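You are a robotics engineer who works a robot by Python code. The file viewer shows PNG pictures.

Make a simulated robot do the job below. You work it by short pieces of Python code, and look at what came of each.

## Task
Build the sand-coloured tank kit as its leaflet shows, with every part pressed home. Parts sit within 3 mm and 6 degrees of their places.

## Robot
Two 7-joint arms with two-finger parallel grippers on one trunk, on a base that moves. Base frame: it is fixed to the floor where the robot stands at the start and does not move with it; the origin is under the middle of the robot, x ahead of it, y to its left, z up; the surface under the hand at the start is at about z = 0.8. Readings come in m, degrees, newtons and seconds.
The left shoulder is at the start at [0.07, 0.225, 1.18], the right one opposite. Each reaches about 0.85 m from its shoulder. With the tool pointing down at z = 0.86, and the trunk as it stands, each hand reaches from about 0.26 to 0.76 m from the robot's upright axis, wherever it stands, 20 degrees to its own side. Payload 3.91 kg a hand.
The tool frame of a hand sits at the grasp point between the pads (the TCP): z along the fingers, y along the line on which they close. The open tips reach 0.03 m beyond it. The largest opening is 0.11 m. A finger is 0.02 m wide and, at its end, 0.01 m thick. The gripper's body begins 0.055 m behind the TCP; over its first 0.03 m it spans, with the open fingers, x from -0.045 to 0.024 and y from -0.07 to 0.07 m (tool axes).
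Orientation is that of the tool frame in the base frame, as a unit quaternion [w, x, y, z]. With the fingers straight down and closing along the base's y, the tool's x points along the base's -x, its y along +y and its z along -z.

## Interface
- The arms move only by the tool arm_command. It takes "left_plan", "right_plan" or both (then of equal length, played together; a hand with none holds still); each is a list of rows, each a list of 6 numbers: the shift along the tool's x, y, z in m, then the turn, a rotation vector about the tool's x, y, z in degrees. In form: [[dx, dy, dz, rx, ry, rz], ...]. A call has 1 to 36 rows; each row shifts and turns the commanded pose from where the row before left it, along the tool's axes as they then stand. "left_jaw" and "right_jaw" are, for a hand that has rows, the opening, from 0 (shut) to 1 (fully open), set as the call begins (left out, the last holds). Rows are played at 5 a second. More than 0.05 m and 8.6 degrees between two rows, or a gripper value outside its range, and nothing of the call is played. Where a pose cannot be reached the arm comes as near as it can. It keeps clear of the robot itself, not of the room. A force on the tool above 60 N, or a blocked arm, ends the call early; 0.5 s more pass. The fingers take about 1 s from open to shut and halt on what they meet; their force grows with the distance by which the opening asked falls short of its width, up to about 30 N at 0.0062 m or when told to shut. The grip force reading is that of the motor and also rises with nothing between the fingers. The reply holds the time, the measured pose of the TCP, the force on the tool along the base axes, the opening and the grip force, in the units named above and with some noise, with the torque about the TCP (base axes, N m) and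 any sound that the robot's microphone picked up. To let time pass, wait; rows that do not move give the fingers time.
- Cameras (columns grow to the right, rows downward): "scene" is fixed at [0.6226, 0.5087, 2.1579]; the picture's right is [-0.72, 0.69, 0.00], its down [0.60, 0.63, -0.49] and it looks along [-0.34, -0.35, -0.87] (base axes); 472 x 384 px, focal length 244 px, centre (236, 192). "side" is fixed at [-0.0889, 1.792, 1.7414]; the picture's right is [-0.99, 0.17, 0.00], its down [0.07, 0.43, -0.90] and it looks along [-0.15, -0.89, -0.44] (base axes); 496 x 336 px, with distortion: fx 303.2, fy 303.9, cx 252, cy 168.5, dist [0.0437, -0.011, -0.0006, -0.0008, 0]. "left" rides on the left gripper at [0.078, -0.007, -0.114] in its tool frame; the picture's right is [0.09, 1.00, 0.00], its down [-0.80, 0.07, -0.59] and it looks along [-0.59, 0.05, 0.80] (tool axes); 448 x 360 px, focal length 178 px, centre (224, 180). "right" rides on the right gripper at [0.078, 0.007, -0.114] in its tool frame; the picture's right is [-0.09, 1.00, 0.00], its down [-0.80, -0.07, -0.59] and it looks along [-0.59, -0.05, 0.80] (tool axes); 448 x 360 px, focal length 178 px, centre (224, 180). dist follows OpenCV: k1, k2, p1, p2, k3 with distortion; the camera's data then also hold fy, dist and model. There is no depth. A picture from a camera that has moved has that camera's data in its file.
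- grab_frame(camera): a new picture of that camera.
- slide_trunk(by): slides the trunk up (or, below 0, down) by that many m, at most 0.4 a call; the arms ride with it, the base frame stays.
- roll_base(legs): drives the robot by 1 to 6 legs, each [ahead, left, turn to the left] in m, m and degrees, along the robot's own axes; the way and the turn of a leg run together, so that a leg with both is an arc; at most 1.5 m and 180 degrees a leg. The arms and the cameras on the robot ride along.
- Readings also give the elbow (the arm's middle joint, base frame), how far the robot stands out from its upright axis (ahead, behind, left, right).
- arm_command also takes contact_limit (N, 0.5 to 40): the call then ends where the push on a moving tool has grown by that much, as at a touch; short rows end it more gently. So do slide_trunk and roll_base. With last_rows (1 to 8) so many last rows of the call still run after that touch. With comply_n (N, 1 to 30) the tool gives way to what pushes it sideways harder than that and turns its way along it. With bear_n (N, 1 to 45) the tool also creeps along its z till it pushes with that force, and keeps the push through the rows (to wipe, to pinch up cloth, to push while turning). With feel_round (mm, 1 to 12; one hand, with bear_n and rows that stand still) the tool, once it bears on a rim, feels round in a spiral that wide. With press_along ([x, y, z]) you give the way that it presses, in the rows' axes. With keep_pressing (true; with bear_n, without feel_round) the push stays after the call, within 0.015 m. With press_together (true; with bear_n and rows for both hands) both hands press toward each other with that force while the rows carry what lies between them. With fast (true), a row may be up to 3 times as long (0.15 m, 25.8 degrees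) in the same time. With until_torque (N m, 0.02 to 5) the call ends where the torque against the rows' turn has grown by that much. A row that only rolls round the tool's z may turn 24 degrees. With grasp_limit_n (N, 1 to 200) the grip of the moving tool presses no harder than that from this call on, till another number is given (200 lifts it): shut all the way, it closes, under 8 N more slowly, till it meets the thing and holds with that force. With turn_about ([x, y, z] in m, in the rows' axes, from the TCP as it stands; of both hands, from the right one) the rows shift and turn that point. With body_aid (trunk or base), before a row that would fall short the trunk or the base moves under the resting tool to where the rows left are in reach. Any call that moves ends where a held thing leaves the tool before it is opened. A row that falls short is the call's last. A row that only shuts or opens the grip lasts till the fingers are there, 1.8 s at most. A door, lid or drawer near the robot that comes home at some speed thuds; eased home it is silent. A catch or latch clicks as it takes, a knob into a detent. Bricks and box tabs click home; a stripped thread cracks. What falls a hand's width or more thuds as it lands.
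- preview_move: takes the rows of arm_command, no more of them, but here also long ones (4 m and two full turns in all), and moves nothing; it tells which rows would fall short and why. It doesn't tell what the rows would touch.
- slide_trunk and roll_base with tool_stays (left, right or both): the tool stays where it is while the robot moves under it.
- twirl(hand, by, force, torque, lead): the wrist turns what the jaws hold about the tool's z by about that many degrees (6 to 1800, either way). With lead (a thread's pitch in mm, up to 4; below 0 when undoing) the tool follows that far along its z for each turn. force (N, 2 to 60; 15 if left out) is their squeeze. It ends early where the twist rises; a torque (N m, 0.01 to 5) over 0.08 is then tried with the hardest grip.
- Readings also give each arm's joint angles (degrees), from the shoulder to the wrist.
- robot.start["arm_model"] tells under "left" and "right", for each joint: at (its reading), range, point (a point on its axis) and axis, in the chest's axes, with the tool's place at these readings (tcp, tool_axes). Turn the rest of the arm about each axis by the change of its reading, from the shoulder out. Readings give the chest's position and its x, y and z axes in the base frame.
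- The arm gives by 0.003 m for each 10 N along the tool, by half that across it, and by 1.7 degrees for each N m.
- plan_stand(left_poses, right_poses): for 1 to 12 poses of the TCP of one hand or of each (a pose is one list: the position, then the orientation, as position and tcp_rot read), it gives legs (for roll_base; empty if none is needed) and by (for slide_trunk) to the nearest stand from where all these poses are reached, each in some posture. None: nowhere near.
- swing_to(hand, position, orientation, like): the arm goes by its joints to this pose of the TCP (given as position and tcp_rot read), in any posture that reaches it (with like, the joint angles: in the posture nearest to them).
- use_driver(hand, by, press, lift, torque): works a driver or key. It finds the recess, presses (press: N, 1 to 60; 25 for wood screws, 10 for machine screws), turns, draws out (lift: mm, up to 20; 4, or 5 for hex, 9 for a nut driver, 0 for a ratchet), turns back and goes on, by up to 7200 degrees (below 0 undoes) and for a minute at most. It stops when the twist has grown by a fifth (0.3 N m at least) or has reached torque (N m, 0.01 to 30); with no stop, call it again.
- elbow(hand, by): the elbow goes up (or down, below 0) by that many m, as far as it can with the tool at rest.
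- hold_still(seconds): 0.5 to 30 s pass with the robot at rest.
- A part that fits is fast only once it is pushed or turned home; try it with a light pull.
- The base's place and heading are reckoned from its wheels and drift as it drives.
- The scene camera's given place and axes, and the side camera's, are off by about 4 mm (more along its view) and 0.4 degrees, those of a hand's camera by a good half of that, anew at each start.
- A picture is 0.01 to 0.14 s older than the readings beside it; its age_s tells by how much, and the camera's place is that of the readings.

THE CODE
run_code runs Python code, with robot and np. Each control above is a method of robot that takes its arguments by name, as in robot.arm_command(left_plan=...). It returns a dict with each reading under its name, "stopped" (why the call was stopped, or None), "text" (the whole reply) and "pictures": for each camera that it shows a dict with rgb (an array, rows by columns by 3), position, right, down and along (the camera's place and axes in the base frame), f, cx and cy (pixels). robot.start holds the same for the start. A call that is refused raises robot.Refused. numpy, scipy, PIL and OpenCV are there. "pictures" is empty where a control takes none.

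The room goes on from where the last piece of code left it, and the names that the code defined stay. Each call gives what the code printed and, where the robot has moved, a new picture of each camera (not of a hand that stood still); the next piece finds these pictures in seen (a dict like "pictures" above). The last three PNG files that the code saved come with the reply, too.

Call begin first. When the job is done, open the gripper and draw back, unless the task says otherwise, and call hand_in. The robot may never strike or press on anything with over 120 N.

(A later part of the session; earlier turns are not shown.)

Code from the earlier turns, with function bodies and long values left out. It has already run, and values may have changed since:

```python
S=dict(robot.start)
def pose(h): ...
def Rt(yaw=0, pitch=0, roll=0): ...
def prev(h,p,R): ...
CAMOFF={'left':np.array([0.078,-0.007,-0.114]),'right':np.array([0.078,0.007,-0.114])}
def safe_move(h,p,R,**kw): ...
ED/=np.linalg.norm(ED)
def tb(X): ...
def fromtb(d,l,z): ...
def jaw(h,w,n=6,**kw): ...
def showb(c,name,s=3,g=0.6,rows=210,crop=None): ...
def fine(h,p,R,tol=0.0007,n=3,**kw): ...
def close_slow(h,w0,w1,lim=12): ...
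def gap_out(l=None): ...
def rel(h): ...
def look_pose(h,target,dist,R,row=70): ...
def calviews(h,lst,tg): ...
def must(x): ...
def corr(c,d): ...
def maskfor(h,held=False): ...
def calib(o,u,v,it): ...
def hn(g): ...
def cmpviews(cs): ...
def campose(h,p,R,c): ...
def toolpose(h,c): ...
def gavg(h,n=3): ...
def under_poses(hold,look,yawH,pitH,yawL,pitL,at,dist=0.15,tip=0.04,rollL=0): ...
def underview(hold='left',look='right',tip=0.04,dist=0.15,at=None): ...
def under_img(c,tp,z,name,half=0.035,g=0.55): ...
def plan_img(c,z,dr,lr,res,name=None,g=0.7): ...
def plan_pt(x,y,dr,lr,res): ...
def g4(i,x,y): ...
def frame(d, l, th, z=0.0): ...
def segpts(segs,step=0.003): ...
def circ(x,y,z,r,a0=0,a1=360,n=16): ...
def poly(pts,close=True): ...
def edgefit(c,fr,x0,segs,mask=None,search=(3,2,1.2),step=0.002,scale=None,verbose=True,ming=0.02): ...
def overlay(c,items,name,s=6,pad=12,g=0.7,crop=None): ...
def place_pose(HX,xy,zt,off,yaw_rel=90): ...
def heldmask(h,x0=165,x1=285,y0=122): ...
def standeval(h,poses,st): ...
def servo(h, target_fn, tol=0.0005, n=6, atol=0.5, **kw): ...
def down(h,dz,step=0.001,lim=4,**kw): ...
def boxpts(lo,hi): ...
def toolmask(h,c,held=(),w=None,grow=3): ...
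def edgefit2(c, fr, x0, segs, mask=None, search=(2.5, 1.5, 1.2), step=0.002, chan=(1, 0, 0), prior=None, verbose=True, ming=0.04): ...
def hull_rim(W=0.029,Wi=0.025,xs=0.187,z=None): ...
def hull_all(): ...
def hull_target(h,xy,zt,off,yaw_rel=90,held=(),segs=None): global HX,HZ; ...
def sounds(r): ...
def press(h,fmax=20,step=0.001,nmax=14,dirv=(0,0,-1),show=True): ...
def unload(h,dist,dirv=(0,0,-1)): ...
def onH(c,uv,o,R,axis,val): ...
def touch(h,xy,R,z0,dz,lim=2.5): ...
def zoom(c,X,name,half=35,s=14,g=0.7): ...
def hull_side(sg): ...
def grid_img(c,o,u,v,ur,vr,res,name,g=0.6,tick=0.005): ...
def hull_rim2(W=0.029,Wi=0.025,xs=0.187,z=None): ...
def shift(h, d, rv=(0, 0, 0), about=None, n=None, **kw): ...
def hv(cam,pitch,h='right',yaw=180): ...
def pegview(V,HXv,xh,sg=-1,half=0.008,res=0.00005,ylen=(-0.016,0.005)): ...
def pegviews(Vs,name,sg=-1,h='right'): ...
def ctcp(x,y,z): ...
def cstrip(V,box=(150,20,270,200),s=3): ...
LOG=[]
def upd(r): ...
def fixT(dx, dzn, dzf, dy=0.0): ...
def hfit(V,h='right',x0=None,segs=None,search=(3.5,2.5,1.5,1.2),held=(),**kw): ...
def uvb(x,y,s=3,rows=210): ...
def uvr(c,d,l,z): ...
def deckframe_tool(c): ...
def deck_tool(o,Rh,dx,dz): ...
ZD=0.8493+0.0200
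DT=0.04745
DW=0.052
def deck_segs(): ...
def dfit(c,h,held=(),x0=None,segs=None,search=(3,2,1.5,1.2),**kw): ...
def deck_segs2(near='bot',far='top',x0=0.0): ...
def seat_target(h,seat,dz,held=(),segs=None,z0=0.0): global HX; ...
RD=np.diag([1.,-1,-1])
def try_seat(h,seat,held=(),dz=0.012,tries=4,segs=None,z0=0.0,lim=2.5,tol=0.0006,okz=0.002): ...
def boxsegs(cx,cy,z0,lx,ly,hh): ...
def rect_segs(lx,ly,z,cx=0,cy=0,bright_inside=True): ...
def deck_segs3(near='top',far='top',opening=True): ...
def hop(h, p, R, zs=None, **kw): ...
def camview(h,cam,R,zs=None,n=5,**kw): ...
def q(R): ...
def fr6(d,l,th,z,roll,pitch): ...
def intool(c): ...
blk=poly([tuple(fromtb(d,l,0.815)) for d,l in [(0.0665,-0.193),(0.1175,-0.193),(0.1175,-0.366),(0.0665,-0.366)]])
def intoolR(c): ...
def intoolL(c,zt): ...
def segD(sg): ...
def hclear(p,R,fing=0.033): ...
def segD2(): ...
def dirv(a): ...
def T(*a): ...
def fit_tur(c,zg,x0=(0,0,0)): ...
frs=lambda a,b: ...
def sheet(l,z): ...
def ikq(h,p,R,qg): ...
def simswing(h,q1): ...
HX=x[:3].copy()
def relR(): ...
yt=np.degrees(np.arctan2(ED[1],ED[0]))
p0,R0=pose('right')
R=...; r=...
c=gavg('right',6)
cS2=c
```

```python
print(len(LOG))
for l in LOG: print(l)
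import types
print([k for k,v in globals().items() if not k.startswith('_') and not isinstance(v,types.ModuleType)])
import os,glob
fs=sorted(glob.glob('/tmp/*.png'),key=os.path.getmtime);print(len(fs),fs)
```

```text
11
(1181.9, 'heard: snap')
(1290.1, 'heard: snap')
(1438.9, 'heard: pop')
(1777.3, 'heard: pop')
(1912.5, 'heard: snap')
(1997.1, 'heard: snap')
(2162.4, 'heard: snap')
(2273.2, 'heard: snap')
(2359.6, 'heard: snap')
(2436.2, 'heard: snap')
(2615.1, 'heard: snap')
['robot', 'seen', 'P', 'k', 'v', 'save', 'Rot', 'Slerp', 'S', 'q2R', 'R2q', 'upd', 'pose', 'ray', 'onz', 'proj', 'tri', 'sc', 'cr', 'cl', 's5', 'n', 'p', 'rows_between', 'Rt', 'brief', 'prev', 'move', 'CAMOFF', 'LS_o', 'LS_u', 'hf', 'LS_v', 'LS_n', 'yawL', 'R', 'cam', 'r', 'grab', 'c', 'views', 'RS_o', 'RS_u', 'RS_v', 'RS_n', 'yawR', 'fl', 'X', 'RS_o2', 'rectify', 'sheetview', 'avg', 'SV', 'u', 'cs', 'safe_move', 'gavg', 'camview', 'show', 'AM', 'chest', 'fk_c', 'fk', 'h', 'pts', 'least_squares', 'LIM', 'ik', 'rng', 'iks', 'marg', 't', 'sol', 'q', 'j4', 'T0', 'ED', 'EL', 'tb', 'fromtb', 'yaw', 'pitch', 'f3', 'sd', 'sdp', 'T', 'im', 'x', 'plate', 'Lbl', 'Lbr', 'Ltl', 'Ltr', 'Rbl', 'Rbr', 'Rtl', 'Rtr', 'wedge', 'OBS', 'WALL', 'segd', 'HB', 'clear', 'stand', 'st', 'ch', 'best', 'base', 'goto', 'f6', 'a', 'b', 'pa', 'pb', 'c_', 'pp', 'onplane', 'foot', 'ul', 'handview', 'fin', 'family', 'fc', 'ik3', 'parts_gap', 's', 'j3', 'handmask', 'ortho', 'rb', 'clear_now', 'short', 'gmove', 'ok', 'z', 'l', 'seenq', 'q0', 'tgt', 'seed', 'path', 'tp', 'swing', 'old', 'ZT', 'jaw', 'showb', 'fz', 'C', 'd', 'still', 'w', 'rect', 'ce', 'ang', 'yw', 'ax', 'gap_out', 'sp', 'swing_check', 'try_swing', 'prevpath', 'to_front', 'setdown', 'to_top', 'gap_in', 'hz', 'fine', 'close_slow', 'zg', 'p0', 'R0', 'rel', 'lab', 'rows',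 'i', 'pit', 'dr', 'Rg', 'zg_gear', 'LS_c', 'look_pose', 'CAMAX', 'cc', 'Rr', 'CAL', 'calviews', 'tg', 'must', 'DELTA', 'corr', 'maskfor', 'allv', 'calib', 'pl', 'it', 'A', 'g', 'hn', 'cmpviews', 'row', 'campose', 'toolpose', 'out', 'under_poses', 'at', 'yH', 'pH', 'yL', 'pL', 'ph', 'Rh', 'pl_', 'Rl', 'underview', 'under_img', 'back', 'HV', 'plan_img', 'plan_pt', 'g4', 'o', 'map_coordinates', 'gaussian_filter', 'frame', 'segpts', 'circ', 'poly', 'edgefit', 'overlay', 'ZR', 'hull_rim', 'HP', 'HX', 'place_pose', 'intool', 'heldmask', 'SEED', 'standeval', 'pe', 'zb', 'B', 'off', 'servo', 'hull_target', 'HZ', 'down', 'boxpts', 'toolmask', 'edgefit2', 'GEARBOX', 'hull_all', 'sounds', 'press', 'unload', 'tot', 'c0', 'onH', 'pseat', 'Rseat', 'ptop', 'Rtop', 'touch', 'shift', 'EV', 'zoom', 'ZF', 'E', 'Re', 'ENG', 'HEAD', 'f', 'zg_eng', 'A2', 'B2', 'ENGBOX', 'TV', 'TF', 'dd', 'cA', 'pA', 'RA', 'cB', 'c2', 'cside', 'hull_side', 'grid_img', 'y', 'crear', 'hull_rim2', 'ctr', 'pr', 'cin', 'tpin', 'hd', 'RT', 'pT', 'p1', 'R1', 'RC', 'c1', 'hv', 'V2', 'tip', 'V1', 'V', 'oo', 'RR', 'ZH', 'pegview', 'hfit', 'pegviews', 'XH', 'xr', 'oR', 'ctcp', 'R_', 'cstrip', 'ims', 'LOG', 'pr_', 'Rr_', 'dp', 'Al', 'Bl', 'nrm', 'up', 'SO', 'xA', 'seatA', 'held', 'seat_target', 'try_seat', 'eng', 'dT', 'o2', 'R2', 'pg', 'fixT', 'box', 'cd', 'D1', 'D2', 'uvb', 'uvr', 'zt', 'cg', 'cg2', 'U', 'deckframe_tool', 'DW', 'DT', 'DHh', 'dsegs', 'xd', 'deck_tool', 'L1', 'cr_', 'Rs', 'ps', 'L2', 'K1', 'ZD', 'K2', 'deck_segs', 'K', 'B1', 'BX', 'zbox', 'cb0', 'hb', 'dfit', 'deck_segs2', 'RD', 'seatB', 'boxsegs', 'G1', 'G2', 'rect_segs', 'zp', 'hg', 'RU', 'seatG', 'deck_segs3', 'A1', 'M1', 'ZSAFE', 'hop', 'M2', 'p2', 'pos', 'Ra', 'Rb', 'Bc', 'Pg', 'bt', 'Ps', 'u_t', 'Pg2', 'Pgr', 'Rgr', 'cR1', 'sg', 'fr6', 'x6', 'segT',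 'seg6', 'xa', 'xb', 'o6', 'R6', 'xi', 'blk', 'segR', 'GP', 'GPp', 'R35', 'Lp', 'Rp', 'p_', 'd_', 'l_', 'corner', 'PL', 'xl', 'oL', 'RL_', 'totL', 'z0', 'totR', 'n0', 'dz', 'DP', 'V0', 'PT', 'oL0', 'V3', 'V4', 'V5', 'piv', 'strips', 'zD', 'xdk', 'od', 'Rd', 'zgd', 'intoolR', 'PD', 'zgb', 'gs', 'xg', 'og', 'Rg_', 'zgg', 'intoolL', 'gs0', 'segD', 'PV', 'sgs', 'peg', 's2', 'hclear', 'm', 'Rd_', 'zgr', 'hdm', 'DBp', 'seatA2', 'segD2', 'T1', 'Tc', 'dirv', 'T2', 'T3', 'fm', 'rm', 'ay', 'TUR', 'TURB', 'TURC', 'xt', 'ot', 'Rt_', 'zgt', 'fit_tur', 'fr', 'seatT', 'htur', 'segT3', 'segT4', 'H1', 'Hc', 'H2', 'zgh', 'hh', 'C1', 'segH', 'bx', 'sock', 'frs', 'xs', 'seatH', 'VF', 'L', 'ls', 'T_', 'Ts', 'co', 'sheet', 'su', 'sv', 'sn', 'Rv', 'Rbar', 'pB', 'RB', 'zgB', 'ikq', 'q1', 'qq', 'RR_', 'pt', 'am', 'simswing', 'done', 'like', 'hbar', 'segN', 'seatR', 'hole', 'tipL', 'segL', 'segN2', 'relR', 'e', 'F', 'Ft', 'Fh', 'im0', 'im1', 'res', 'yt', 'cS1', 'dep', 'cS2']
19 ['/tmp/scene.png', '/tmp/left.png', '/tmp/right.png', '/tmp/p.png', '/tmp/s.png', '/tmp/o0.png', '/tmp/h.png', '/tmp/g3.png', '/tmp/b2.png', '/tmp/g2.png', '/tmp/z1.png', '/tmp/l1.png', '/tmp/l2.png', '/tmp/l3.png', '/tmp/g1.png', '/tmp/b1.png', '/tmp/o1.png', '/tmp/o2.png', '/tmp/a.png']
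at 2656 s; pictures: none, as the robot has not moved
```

View /tmp/l1.png

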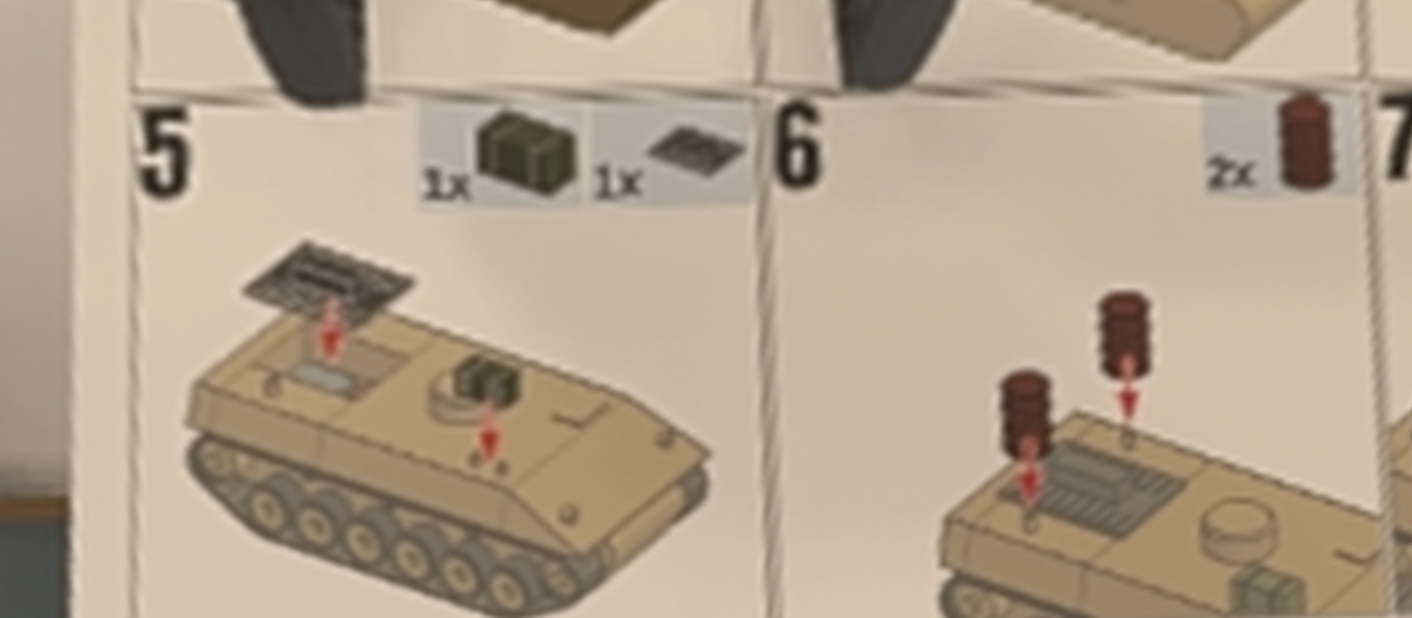

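View /tmp/l2.png

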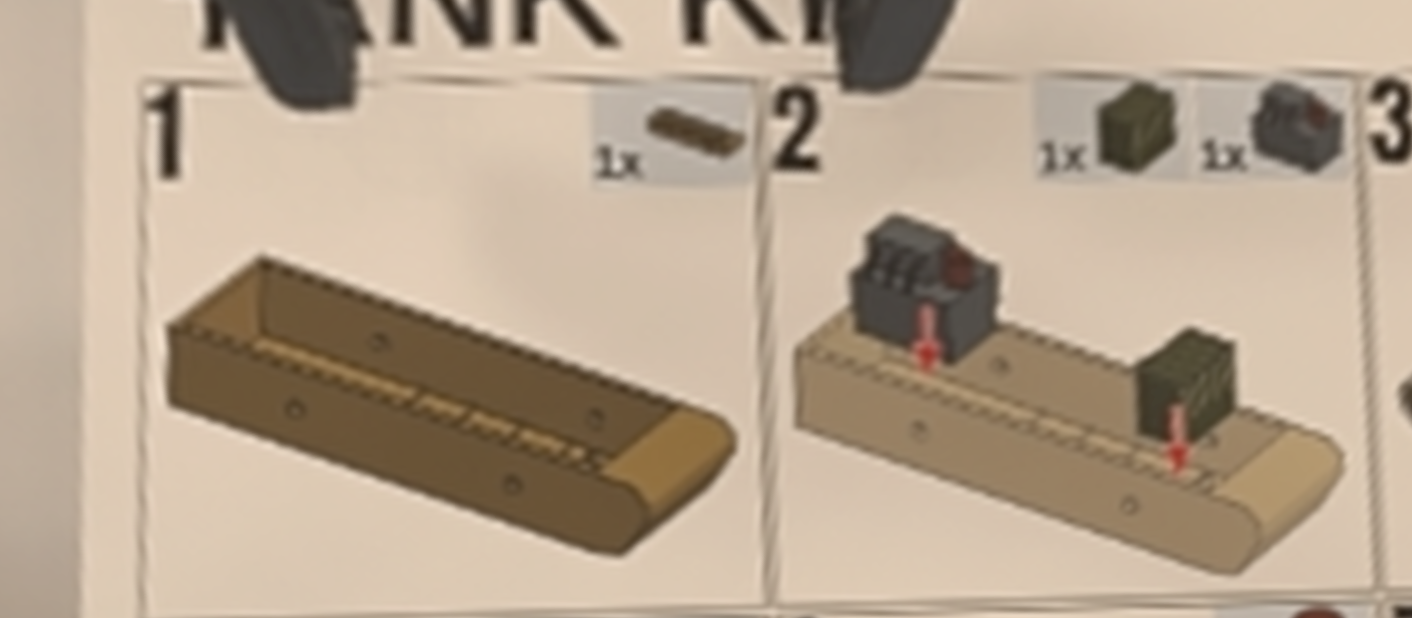

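View /tmp/l3.png

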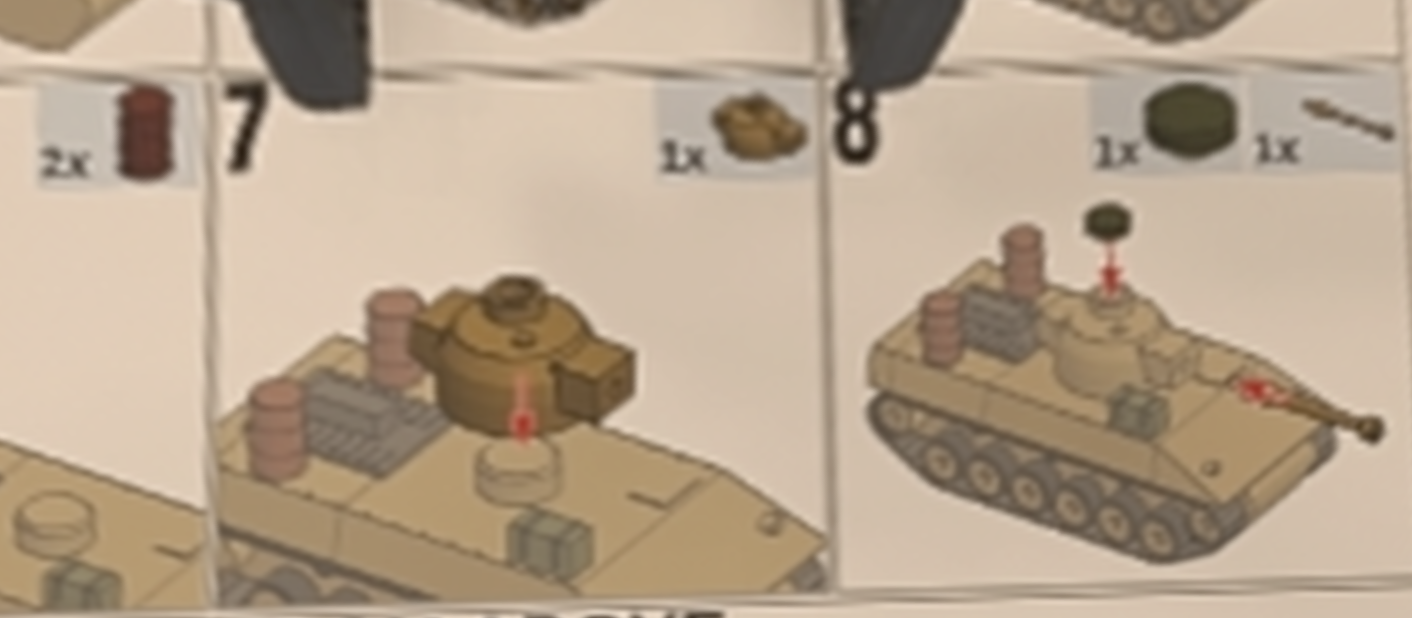

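```python
o,Rh=frame(*HX)
print([((np.array(a)-o)@Rh).round(4) for a,b in blk])
R=Rt(yt+22,62)
r=safe_move('right',fromtb(0.105,-0.312,0.958),R,quiet=True,step=0.01,astep=3,contact_limit=3)
upd(robot.hold_still(seconds=0.5))
c=gavg('right',8);cS3=c
print(tb(c['position']),S['right_joint angles'],S['right_elbow'])
showb(c,'/tmp/a.png',s=4,rows=210)
zoom(cS2,o+Rh@np.array([0.1506,-0.044,ZD]),'/tmp/z1.png',half=35,s=14)
```

```text
[array([ 0.0126, -0.0264,  0.815 ]), array([0.0122, 0.0246, 0.815 ]), array([0.1852, 0.026 , 0.815 ]), array([ 0.1856, -0.025 ,  0.815 ])]
[-0.025  -0.3595  0.9398] [92.5, 14.3, -124.0, 127.1, -37.1, -78.3, 154.7] [0.228, -0.2141, 1.2511]
at 2658 s; pictures: scene, right, side, a.png, z1.png
```

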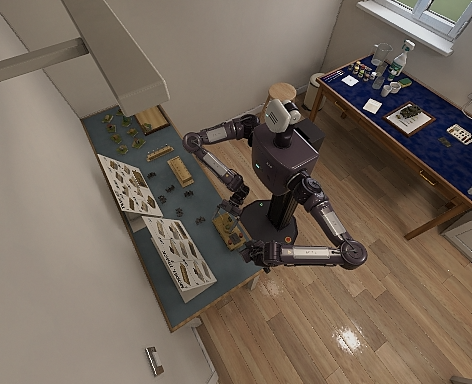

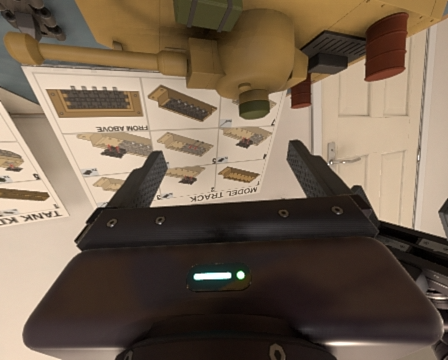

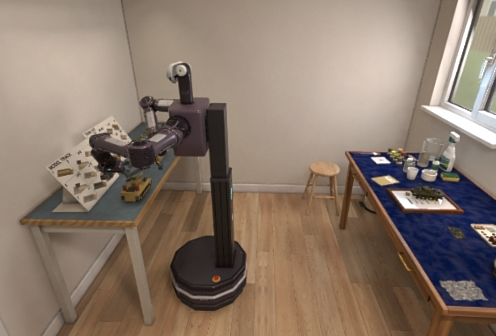

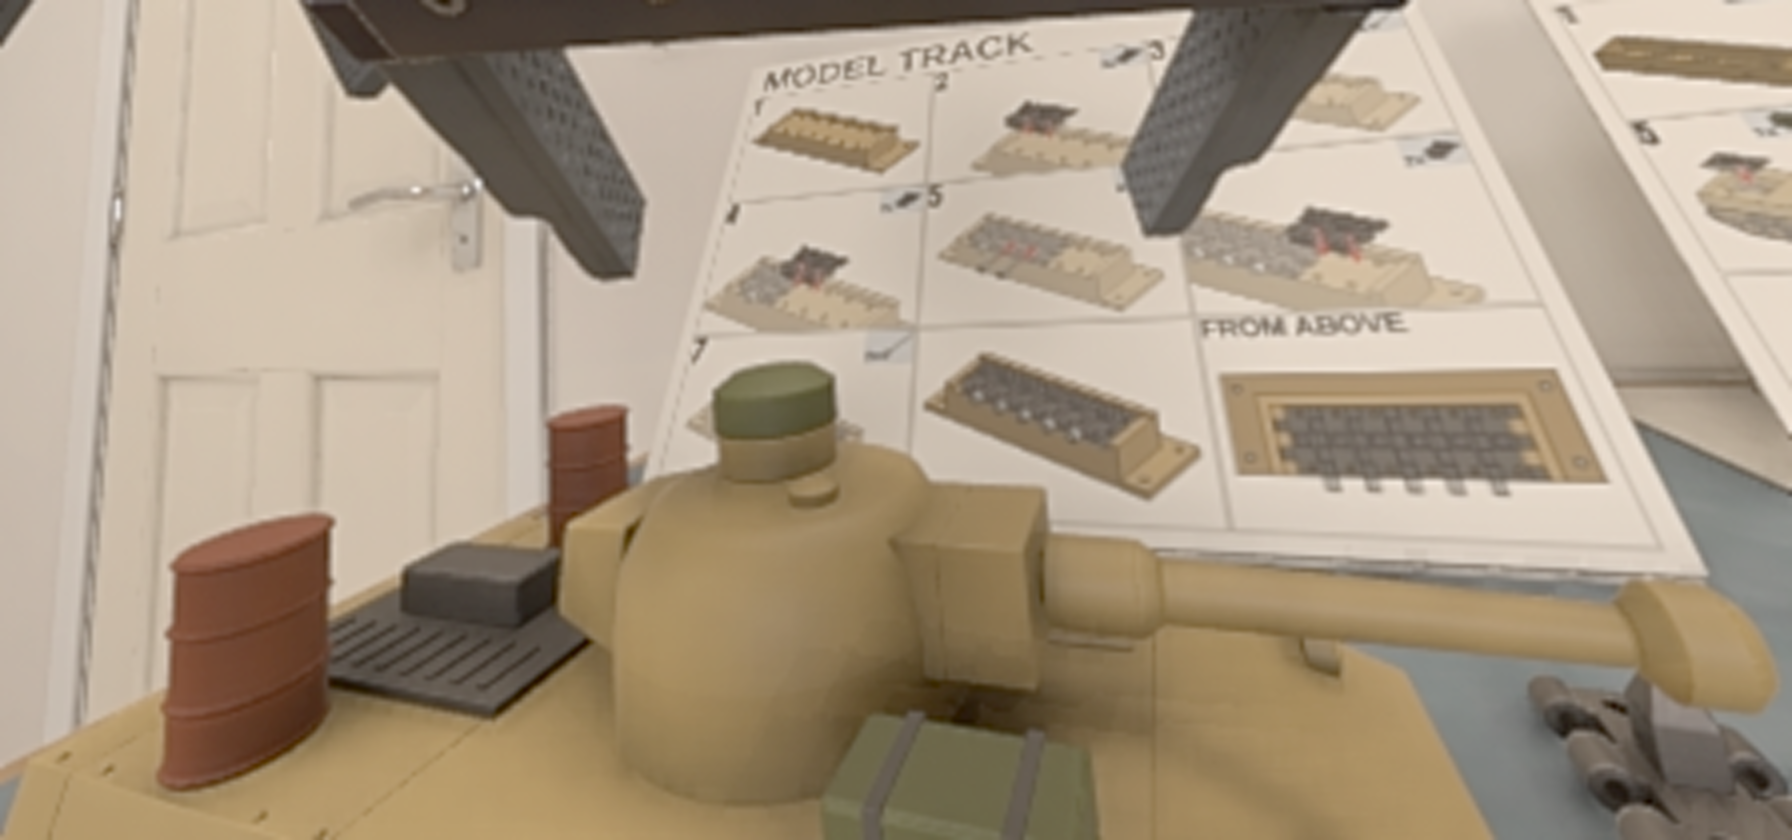

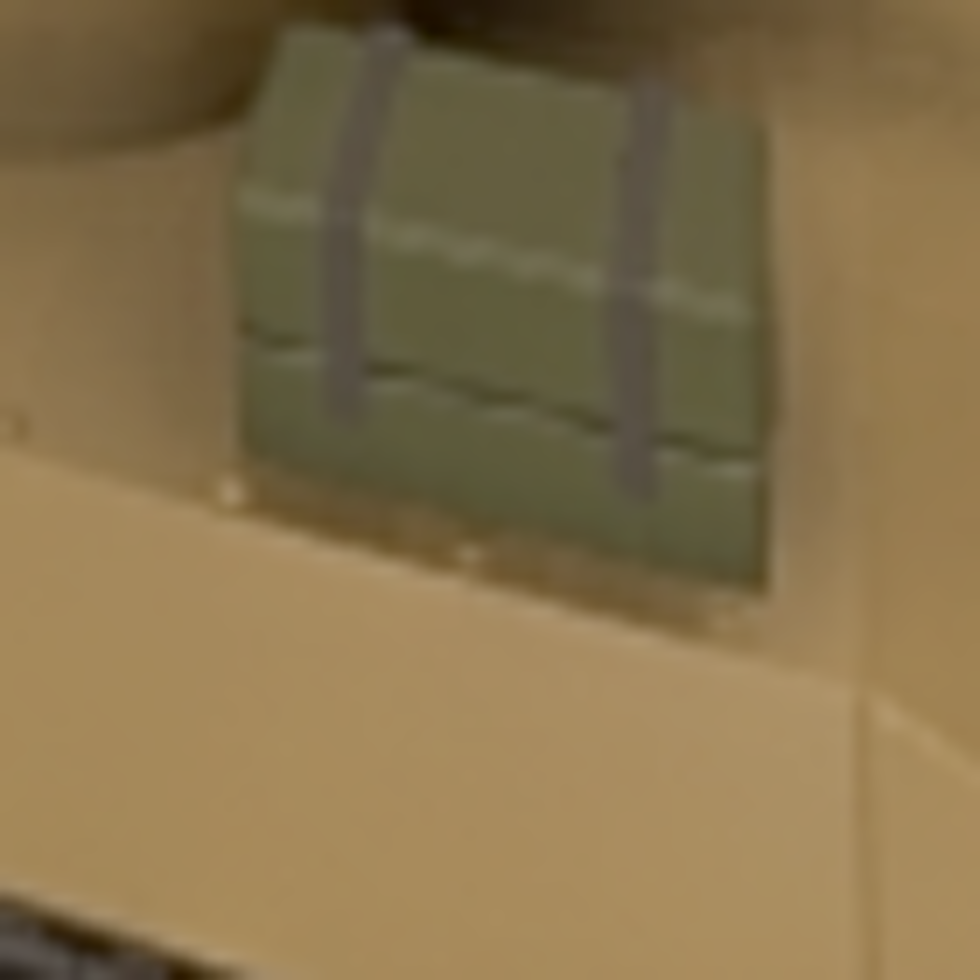

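```python
p,R=pose('right')
must(safe_move('right',[p[0],p[1],1.02],R,quiet=True,step=0.02))
RR_=Rh@RD
r=safe_move('right',o+Rh@np.array([0.17,-0.01,1.03]),RR_,quiet=True,step=0.02,astep=5)
if r is not None:
    must(safe_move('right',o+Rh@np.array([0.15,-0.02,0.985]),RR_,quiet=True,step=0.01,contact_limit=3))
    upd(robot.hold_still(seconds=0.5))
    c=gavg('right',5)
    x=dfit(c,'right')
    print(S['right_joint angles'])
    oo,RR=frame(*x)
    overlay(c,[((oo,RR),deck_segs(),(255,0,0)),((oo,RR),boxsegs(0.1506,-0.0365,ZD,0.026,0.014,0.015),(0,255,255))],'/tmp/a.png',s=None)
```

```text
fit [  0.0901  -0.1807 -90.2378   0.004 ] n 205 / 373 rms px 0.22
[111.1, 8.9, -109.9, 111.4, -67.4, 13.4, 101.5]
at 2667 s; pictures: scene, right, side, a.png
```

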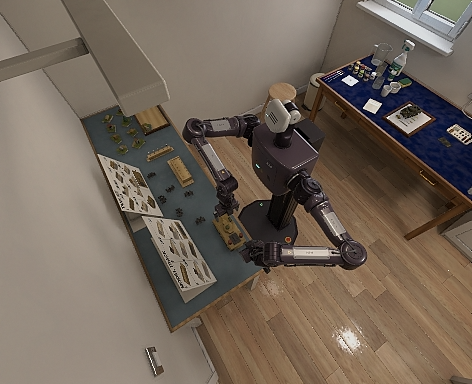

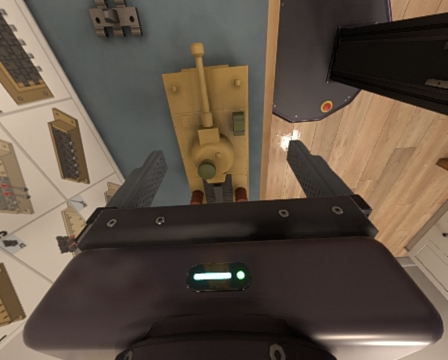

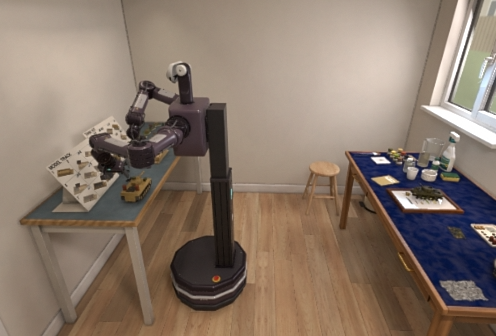

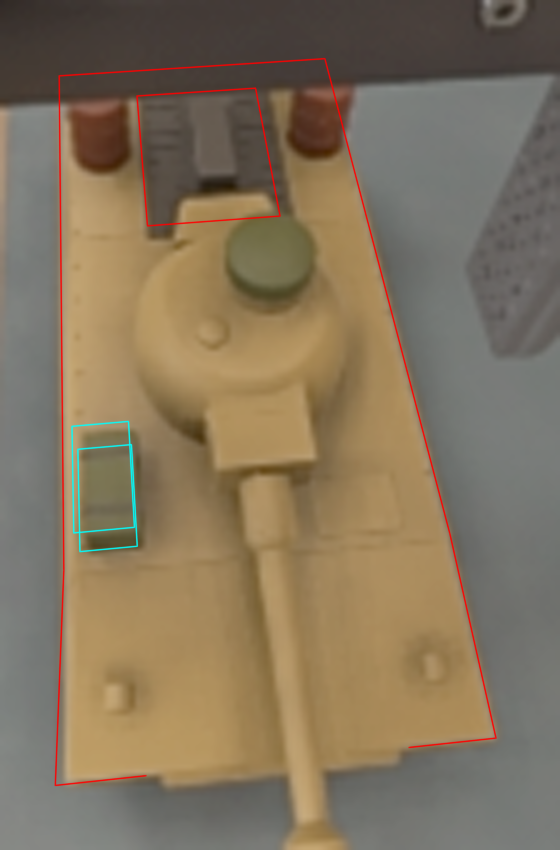

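```python
sg=poly([(0.1676,DT,ZD),(0.06,DT,ZD)],False)+poly([(0.06,-DT,ZD),(0.1676,-DT,ZD)],False)+poly([(0.1676,-DT,ZD),(0.2097,-DW,0.8493),(0.2097,-0.031,0.8493)],False)+poly([(0.2097,0.031,0.8493),(0.2097,DW,0.8493),(0.1676,DT,ZD)],False)
x=edgefit2(c,frame,[*HX,0.0],sg,toolmask('right',c,(),grow=1),search=(3,2,1.5,1.2),prior=[0.004,0.004,3,0.001],chan=(1,0,-1))
oo,RR=frame(*x)
overlay(c,[((oo,RR),deck_segs(),(255,0,0)),((oo,RR),boxsegs(0.1506,-0.0365,ZD,0.026,0.014,0.015),(0,255,255))],'/tmp/a.png',s=None)
overlay(c,[((o,Rh),deck_segs(),(255,0,0)),((o,Rh),boxsegs(0.1506,-0.0365,ZD,0.026,0.014,0.015),(0,255,255))],'/tmp/z1.png',s=None);print(HX)
```

```text
fit [  0.0903  -0.1809 -90.3299   0.0043] n 161 / 172 rms px 0.2
[  0.093   -0.1806 -90.4541]
at 2667 s; pictures: a.png, z1.png
```

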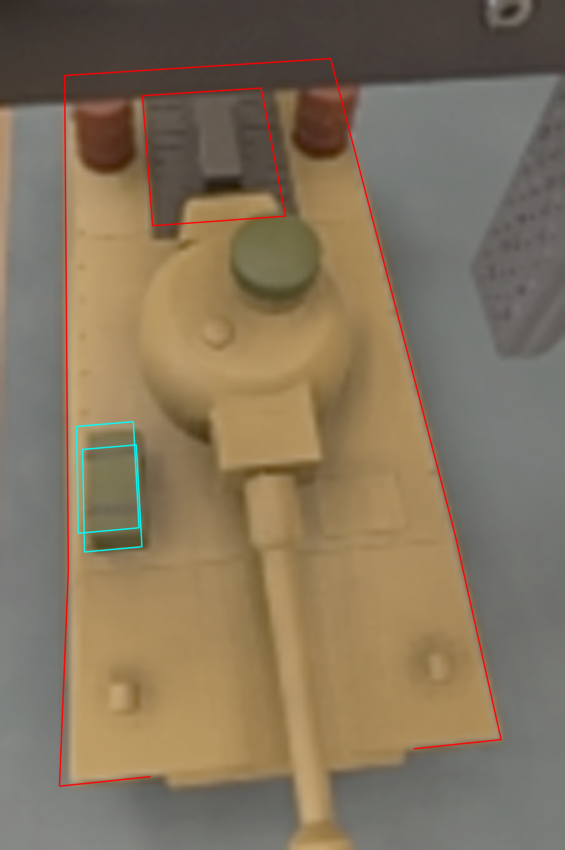

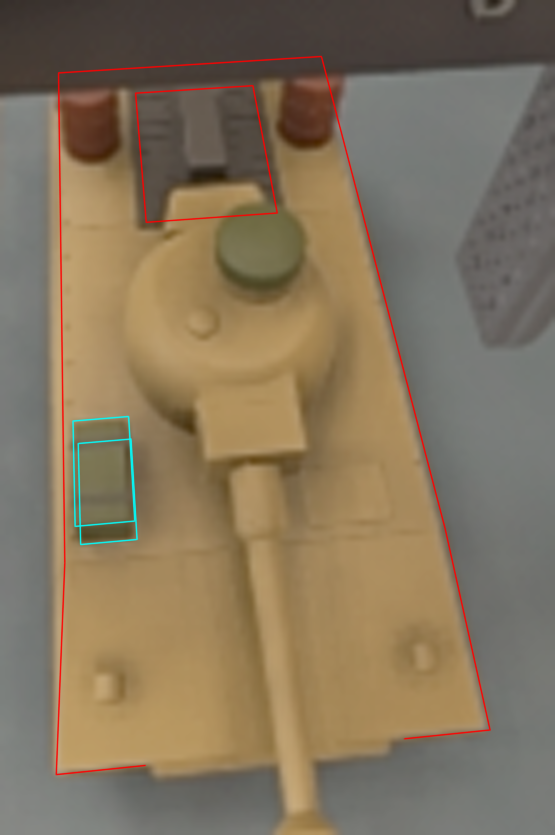

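```python
must(safe_move('right',o+Rh@np.array([0.20,-0.03,0.99]),RR_,quiet=True,step=0.02))
jaw('right',0.0,n=8,grasp_limit_n=10);jaw('left',0.0,n=8,grasp_limit_n=10)
hd=np.degrees(np.arctan2(Rh[1,0],Rh[0,0]))
RL_=Rt(hd,20)
con=o+Rh@np.array([0.037,0.0,ZD+0.013])
pLt=con-RL_[:,2]*0.03-RL_[:,0]*0.009
print((pLt-o)@Rh)
hop('left',pLt+np.array([0,0,0.03]),RL_)
fine('left',pLt+np.array([0,0,0.03]),RL_)
upd(robot.hold_still(seconds=0.5))
cl=gavg('left',5)
x=dfit(cl,'left')
overlay(cl,[((o,Rh),deck_segs(),(255,0,0)),((o,Rh),boxsegs(0.04,0,ZD+0.002,0.025,0.011,0.011),(0,255,255))],'/tmp/a.png',s=None)
print(S['left_joint angles'],S['left_grip_width'],S['right_grip_width'])
```

```text
right t 2675.0 p [0.2707, 0.0321, 0.9921] F [0.0, 0.6, -0.6] M [0.0, 0.01, 0.01] w 0.0113 gf 0.0 j [114.2, 18.6, -111.6, 120.5, -67.0, 13.1, 100.2] | stopped: None
   >> right joints allow a turn about the tool's z of: [70.0, -290.0]
left t 2681.4 p [0.3577, 0.2902, 1.0265] F [0.4, 0.9, -1.0] M [0.03, 0.0, 0.0] w 0.001 gf 0.0 j [108.5, 84.3, -108.5, 122.3, -65.4, 28.1, 43.9] | stopped: None
   >> left joints allow a turn about the tool's z of: [210.0, -120.0]
[0.0352 0.     0.9136]
  at [ 0.0917 -0.2164  0.941 ] err [-1.1 -0.3 -2.6] [ 0.3 -0.1  0.2]
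fit [  0.093   -0.1782 -90.1912   0.0053] n 169 / 373 rms px 0.24
[98.3, 56.3, -112.5, 123.6, -56.4, 3.3, 65.7] 0.001 0.0002
at 2687 s; pictures: scene, right, left, side, a.png
```

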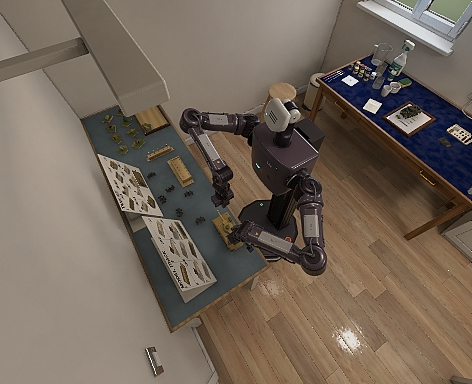

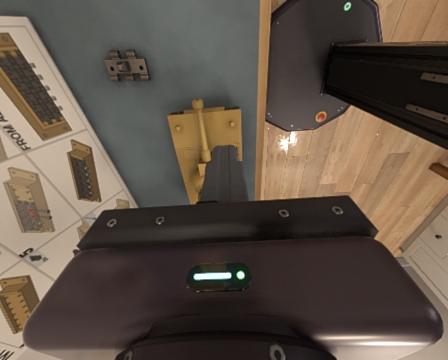

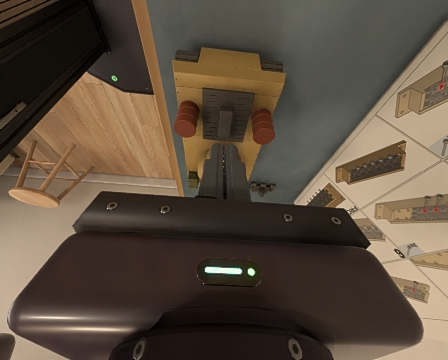

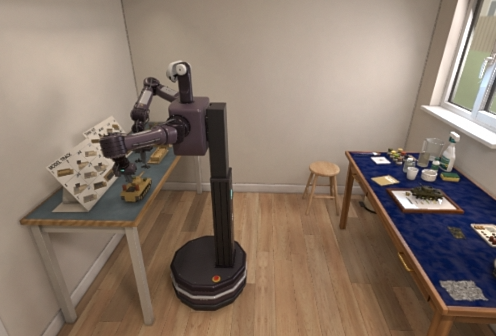

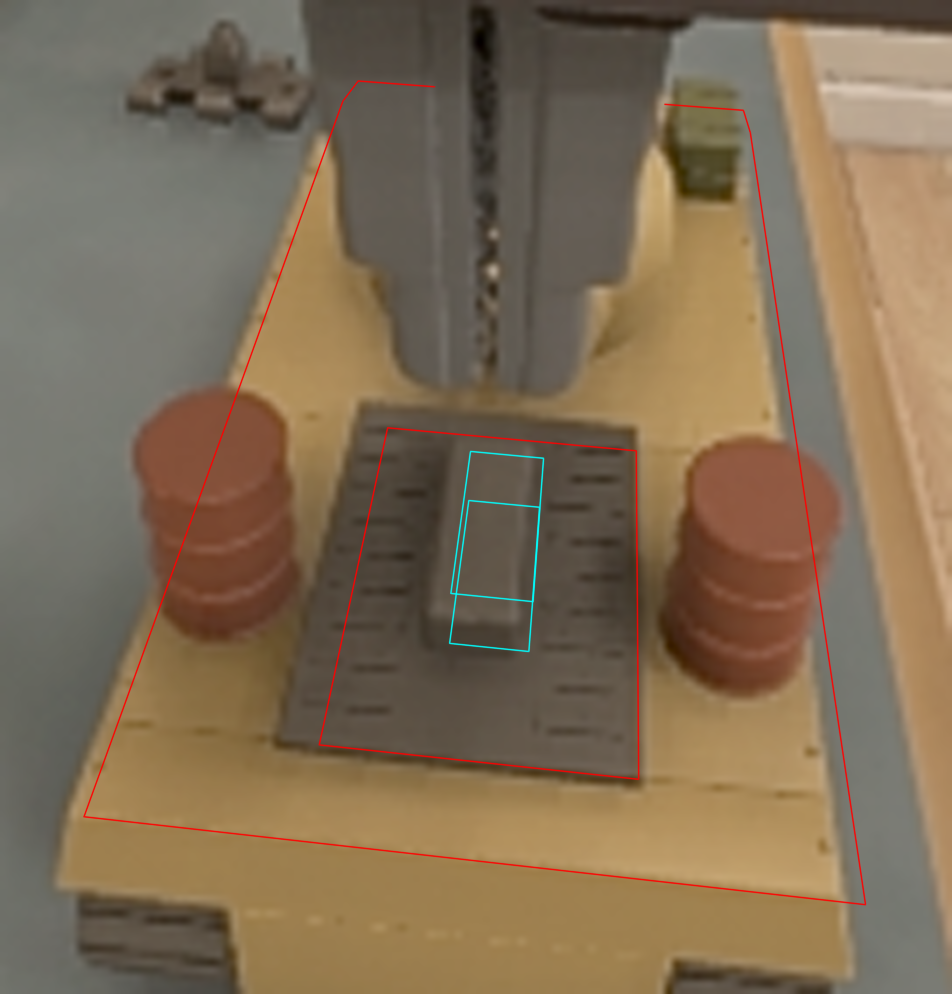

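```python
p,R=pose('left')
tgt=pLt+Rh[:,1]*0.0025+np.array([0,0,0.02])
fine('left',tgt,RL_)
r=down('left',0.026,step=0.001,lim=3)
print((pose('left')[0]-o)@Rh)
if r['stopped']:
    totL=press('left',fmax=14,step=0.001,nmax=9)
cl=gavg('left',3);showb(cl,'/tmp/a.png',s=5,crop=(120,0,330,210))
```

```text
at [ 0.0946 -0.2147  0.9326] err [-0.3  1.2 -1. ] [ 0.1 -0.2 -0.4]
down -> [ 0.0949 -0.2147  0.9122] F [-0.1, -0.6, 3.0] M [0.0, 0.0, 0.01] w 0.001 STOP []
[0.034  0.0022 0.9122]
   [ 0.0949 -0.2147  0.9122] F [1.0, -0.6, 2.9] M [-0.01, 0.02, 0.03] w 0.001 []
   [ 0.095  -0.2147  0.912 ] F [-1.5, -0.4, 4.0] M [0.0, 0.06, -0.02] w 0.001 []
   [ 0.0951 -0.2146  0.912 ] F [-1.0, 0.5, 4.6] M [0.01, 0.01, -0.01] w 0.001 []
   [ 0.0952 -0.2146  0.9119] F [-0.9, 1.1, 6.9] M [0.01, 0.06, 0.01] w 0.001 []
   [ 0.0953 -0.2147  0.9118] F [-0.2, 1.7, 9.4] M [0.04, -0.01, -0.03] w 0.001 []
   [ 0.0953 -0.2149  0.9117] F [-0.6, 2.9, 12.5] M [0.11, 0.02, -0.03] w 0.001 []
   [ 0.0954 -0.215   0.9117] F [-0.8, 3.3, 15.2] M [0.09, 0.04, 0.02] w 0.001 []
at 2700 s; pictures: scene, left, side, a.png
```

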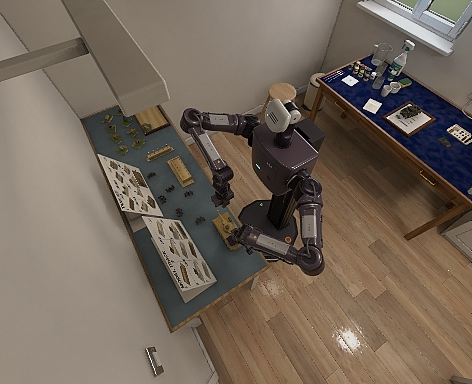

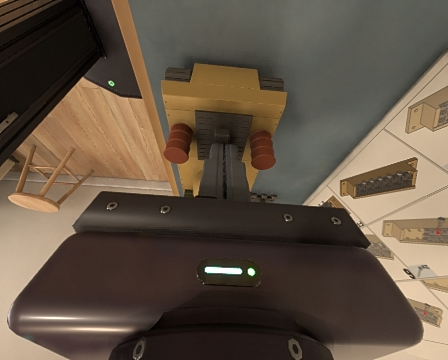

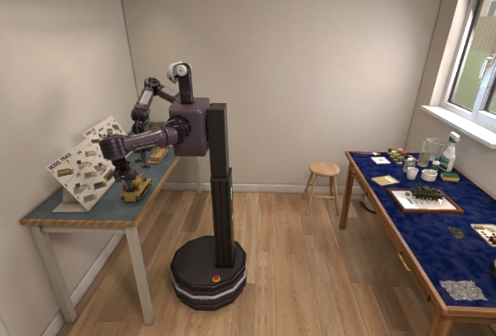

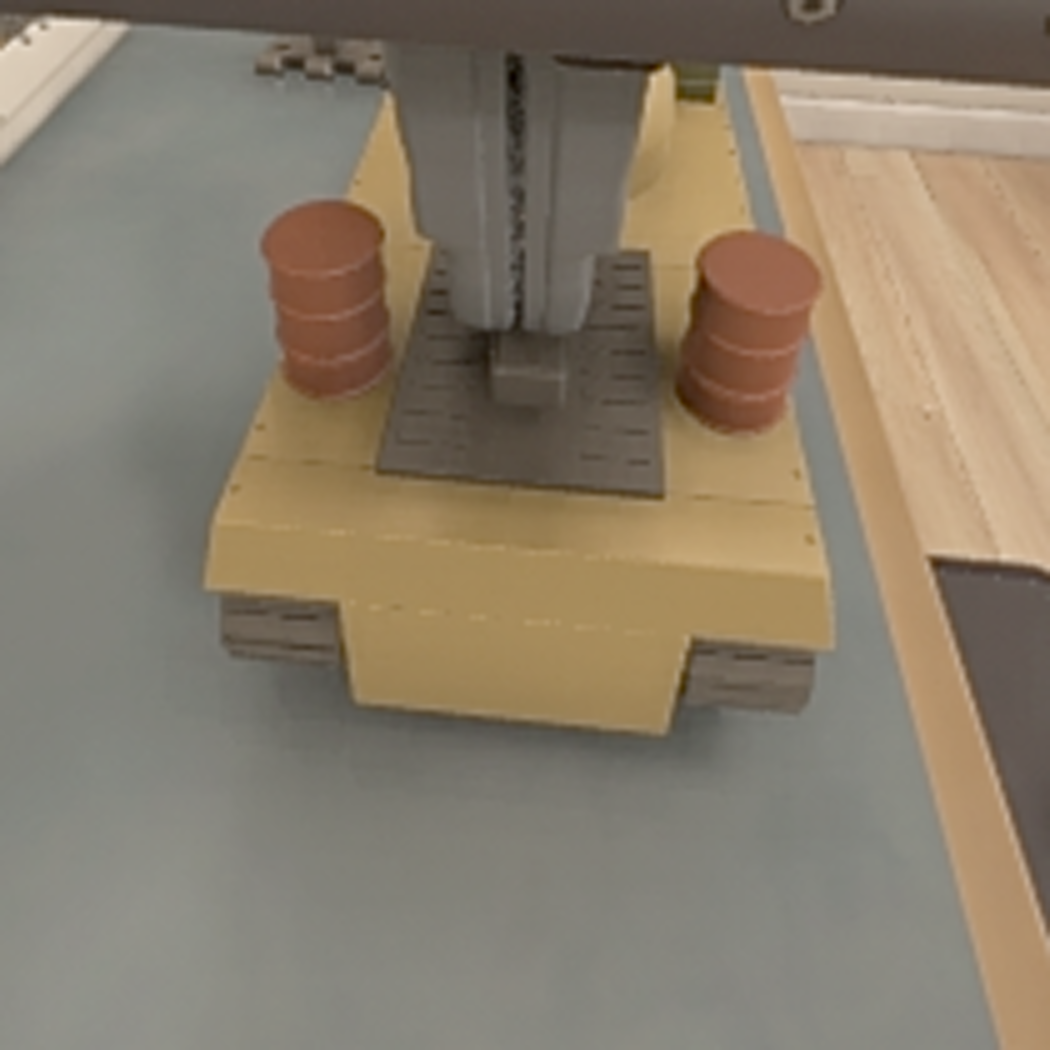

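```python
pBt=o+Rh@np.array([0.1506,-0.0375,ZD+0.015+0.03])
must(safe_move('right',pBt+np.array([0,0,0.07]),RR_,quiet=True,step=0.01,contact_limit=3));print(S['left_force'])
must(safe_move('right',pBt+np.array([0,0,0.02]),RR_,quiet=True,step=0.005,contact_limit=3));print(S['left_force'])
fine('right',pBt+np.array([0,0,0.02]),RR_)
upd(robot.hold_still(seconds=0.5));print(S['left_force'],S['right_force'])
c=gavg('right',4)
p,R=pose('right');tipc=(p+R[:,2]*0.03-o)@Rh;print(tipc)
overlay(c,[((o,Rh),deck_segs()[3:7],(255,0,0)),((o,Rh),boxsegs(0.1506,-0.0375,ZD,0.026,0.014,0.015),(0,255,255)),((o,Rh),boxsegs(tipc[0],tipc[1],tipc[2],0.02,0.02,0.0001),(255,255,0))],'/tmp/a.png',s=None,pad=25)
```

```text
[-0.4, 2.3, 14.7]
[-1.1, 1.8, 14.2]
  at [ 0.0526 -0.3302  0.9353] err [-1.5  1.1  1. ] [-0.1  0.1  0.1]
[-0.6, 1.4, 14.0] [-0.2, 0.6, -0.2]
[ 0.1499 -0.0391  0.9053]
at 2708 s; pictures: scene, right, side, a.png
```

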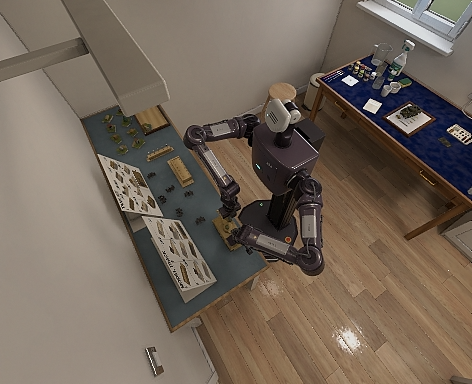

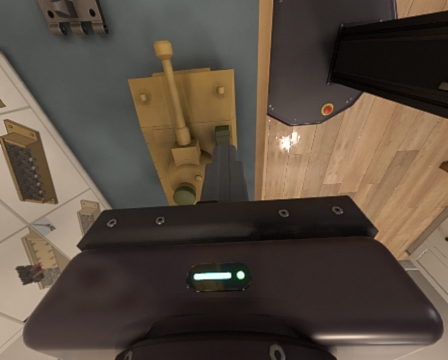

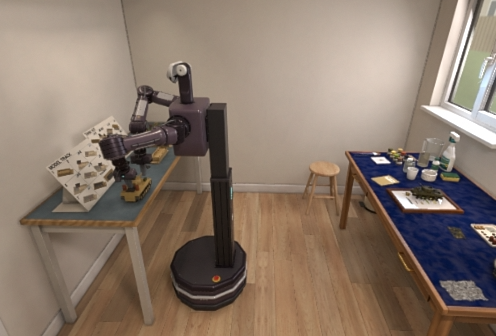

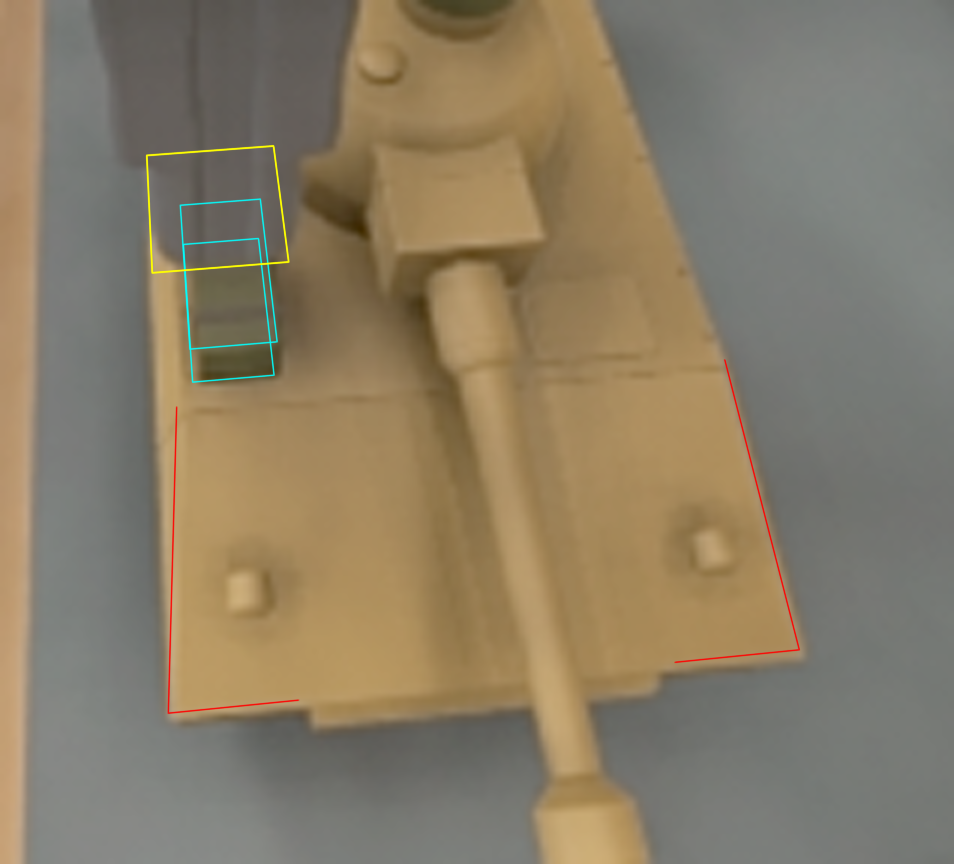

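```python
shift('right',Rh[:,1]*0.0038+Rh[:,0]*0.0005)
r=down('right',0.026,step=0.001,lim=3)
print((pose('right')[0]-o)@Rh, S['left_force'])
if r['stopped']:
    totR=press('right',fmax=13,step=0.001,nmax=8)
print(S['left_force'],S['left_moment'],tb(pose('left')[0]))
c=gavg('right',3);showb(c,'/tmp/a.png',s=6,crop=(130,0,330,170))
```

```text
down -> [ 0.0582 -0.3308  0.9145] F [0.1, 0.0, 1.7] M [0.02, -0.01, 0.02] w 0.0002 STOP []
[ 0.1504 -0.0336  0.9145] [0.0, -0.5, 2.1]
   [ 0.0582 -0.3308  0.9144] F [-1.4, -0.1, 3.8] M [0.01, 0.03, 0.02] w 0.0002 []
   [ 0.0582 -0.3308  0.9144] F [-1.3, -0.5, 5.0] M [-0.01, 0.03, 0.0] w 0.0002 []
   [ 0.0582 -0.3307  0.9144] F [-1.6, 0.4, 7.3] M [0.01, 0.01, 0.01] w 0.0002 []
   [ 0.0582 -0.3307  0.9143] F [-2.3, -0.2, 10.2] M [0.0, 0.05, 0.03] w 0.0002 []
   [ 0.0582 -0.3307  0.9142] F [-2.1, -2.7, 14.6] M [-0.03, 0.07, 0.03] w 0.0002 []
[0.5, 0.4, 2.7] [-0.01, -0.03, 0.0] [ 0.0962 -0.2156  0.9117]
at 2718 s; pictures: scene, right, side, a.png
```

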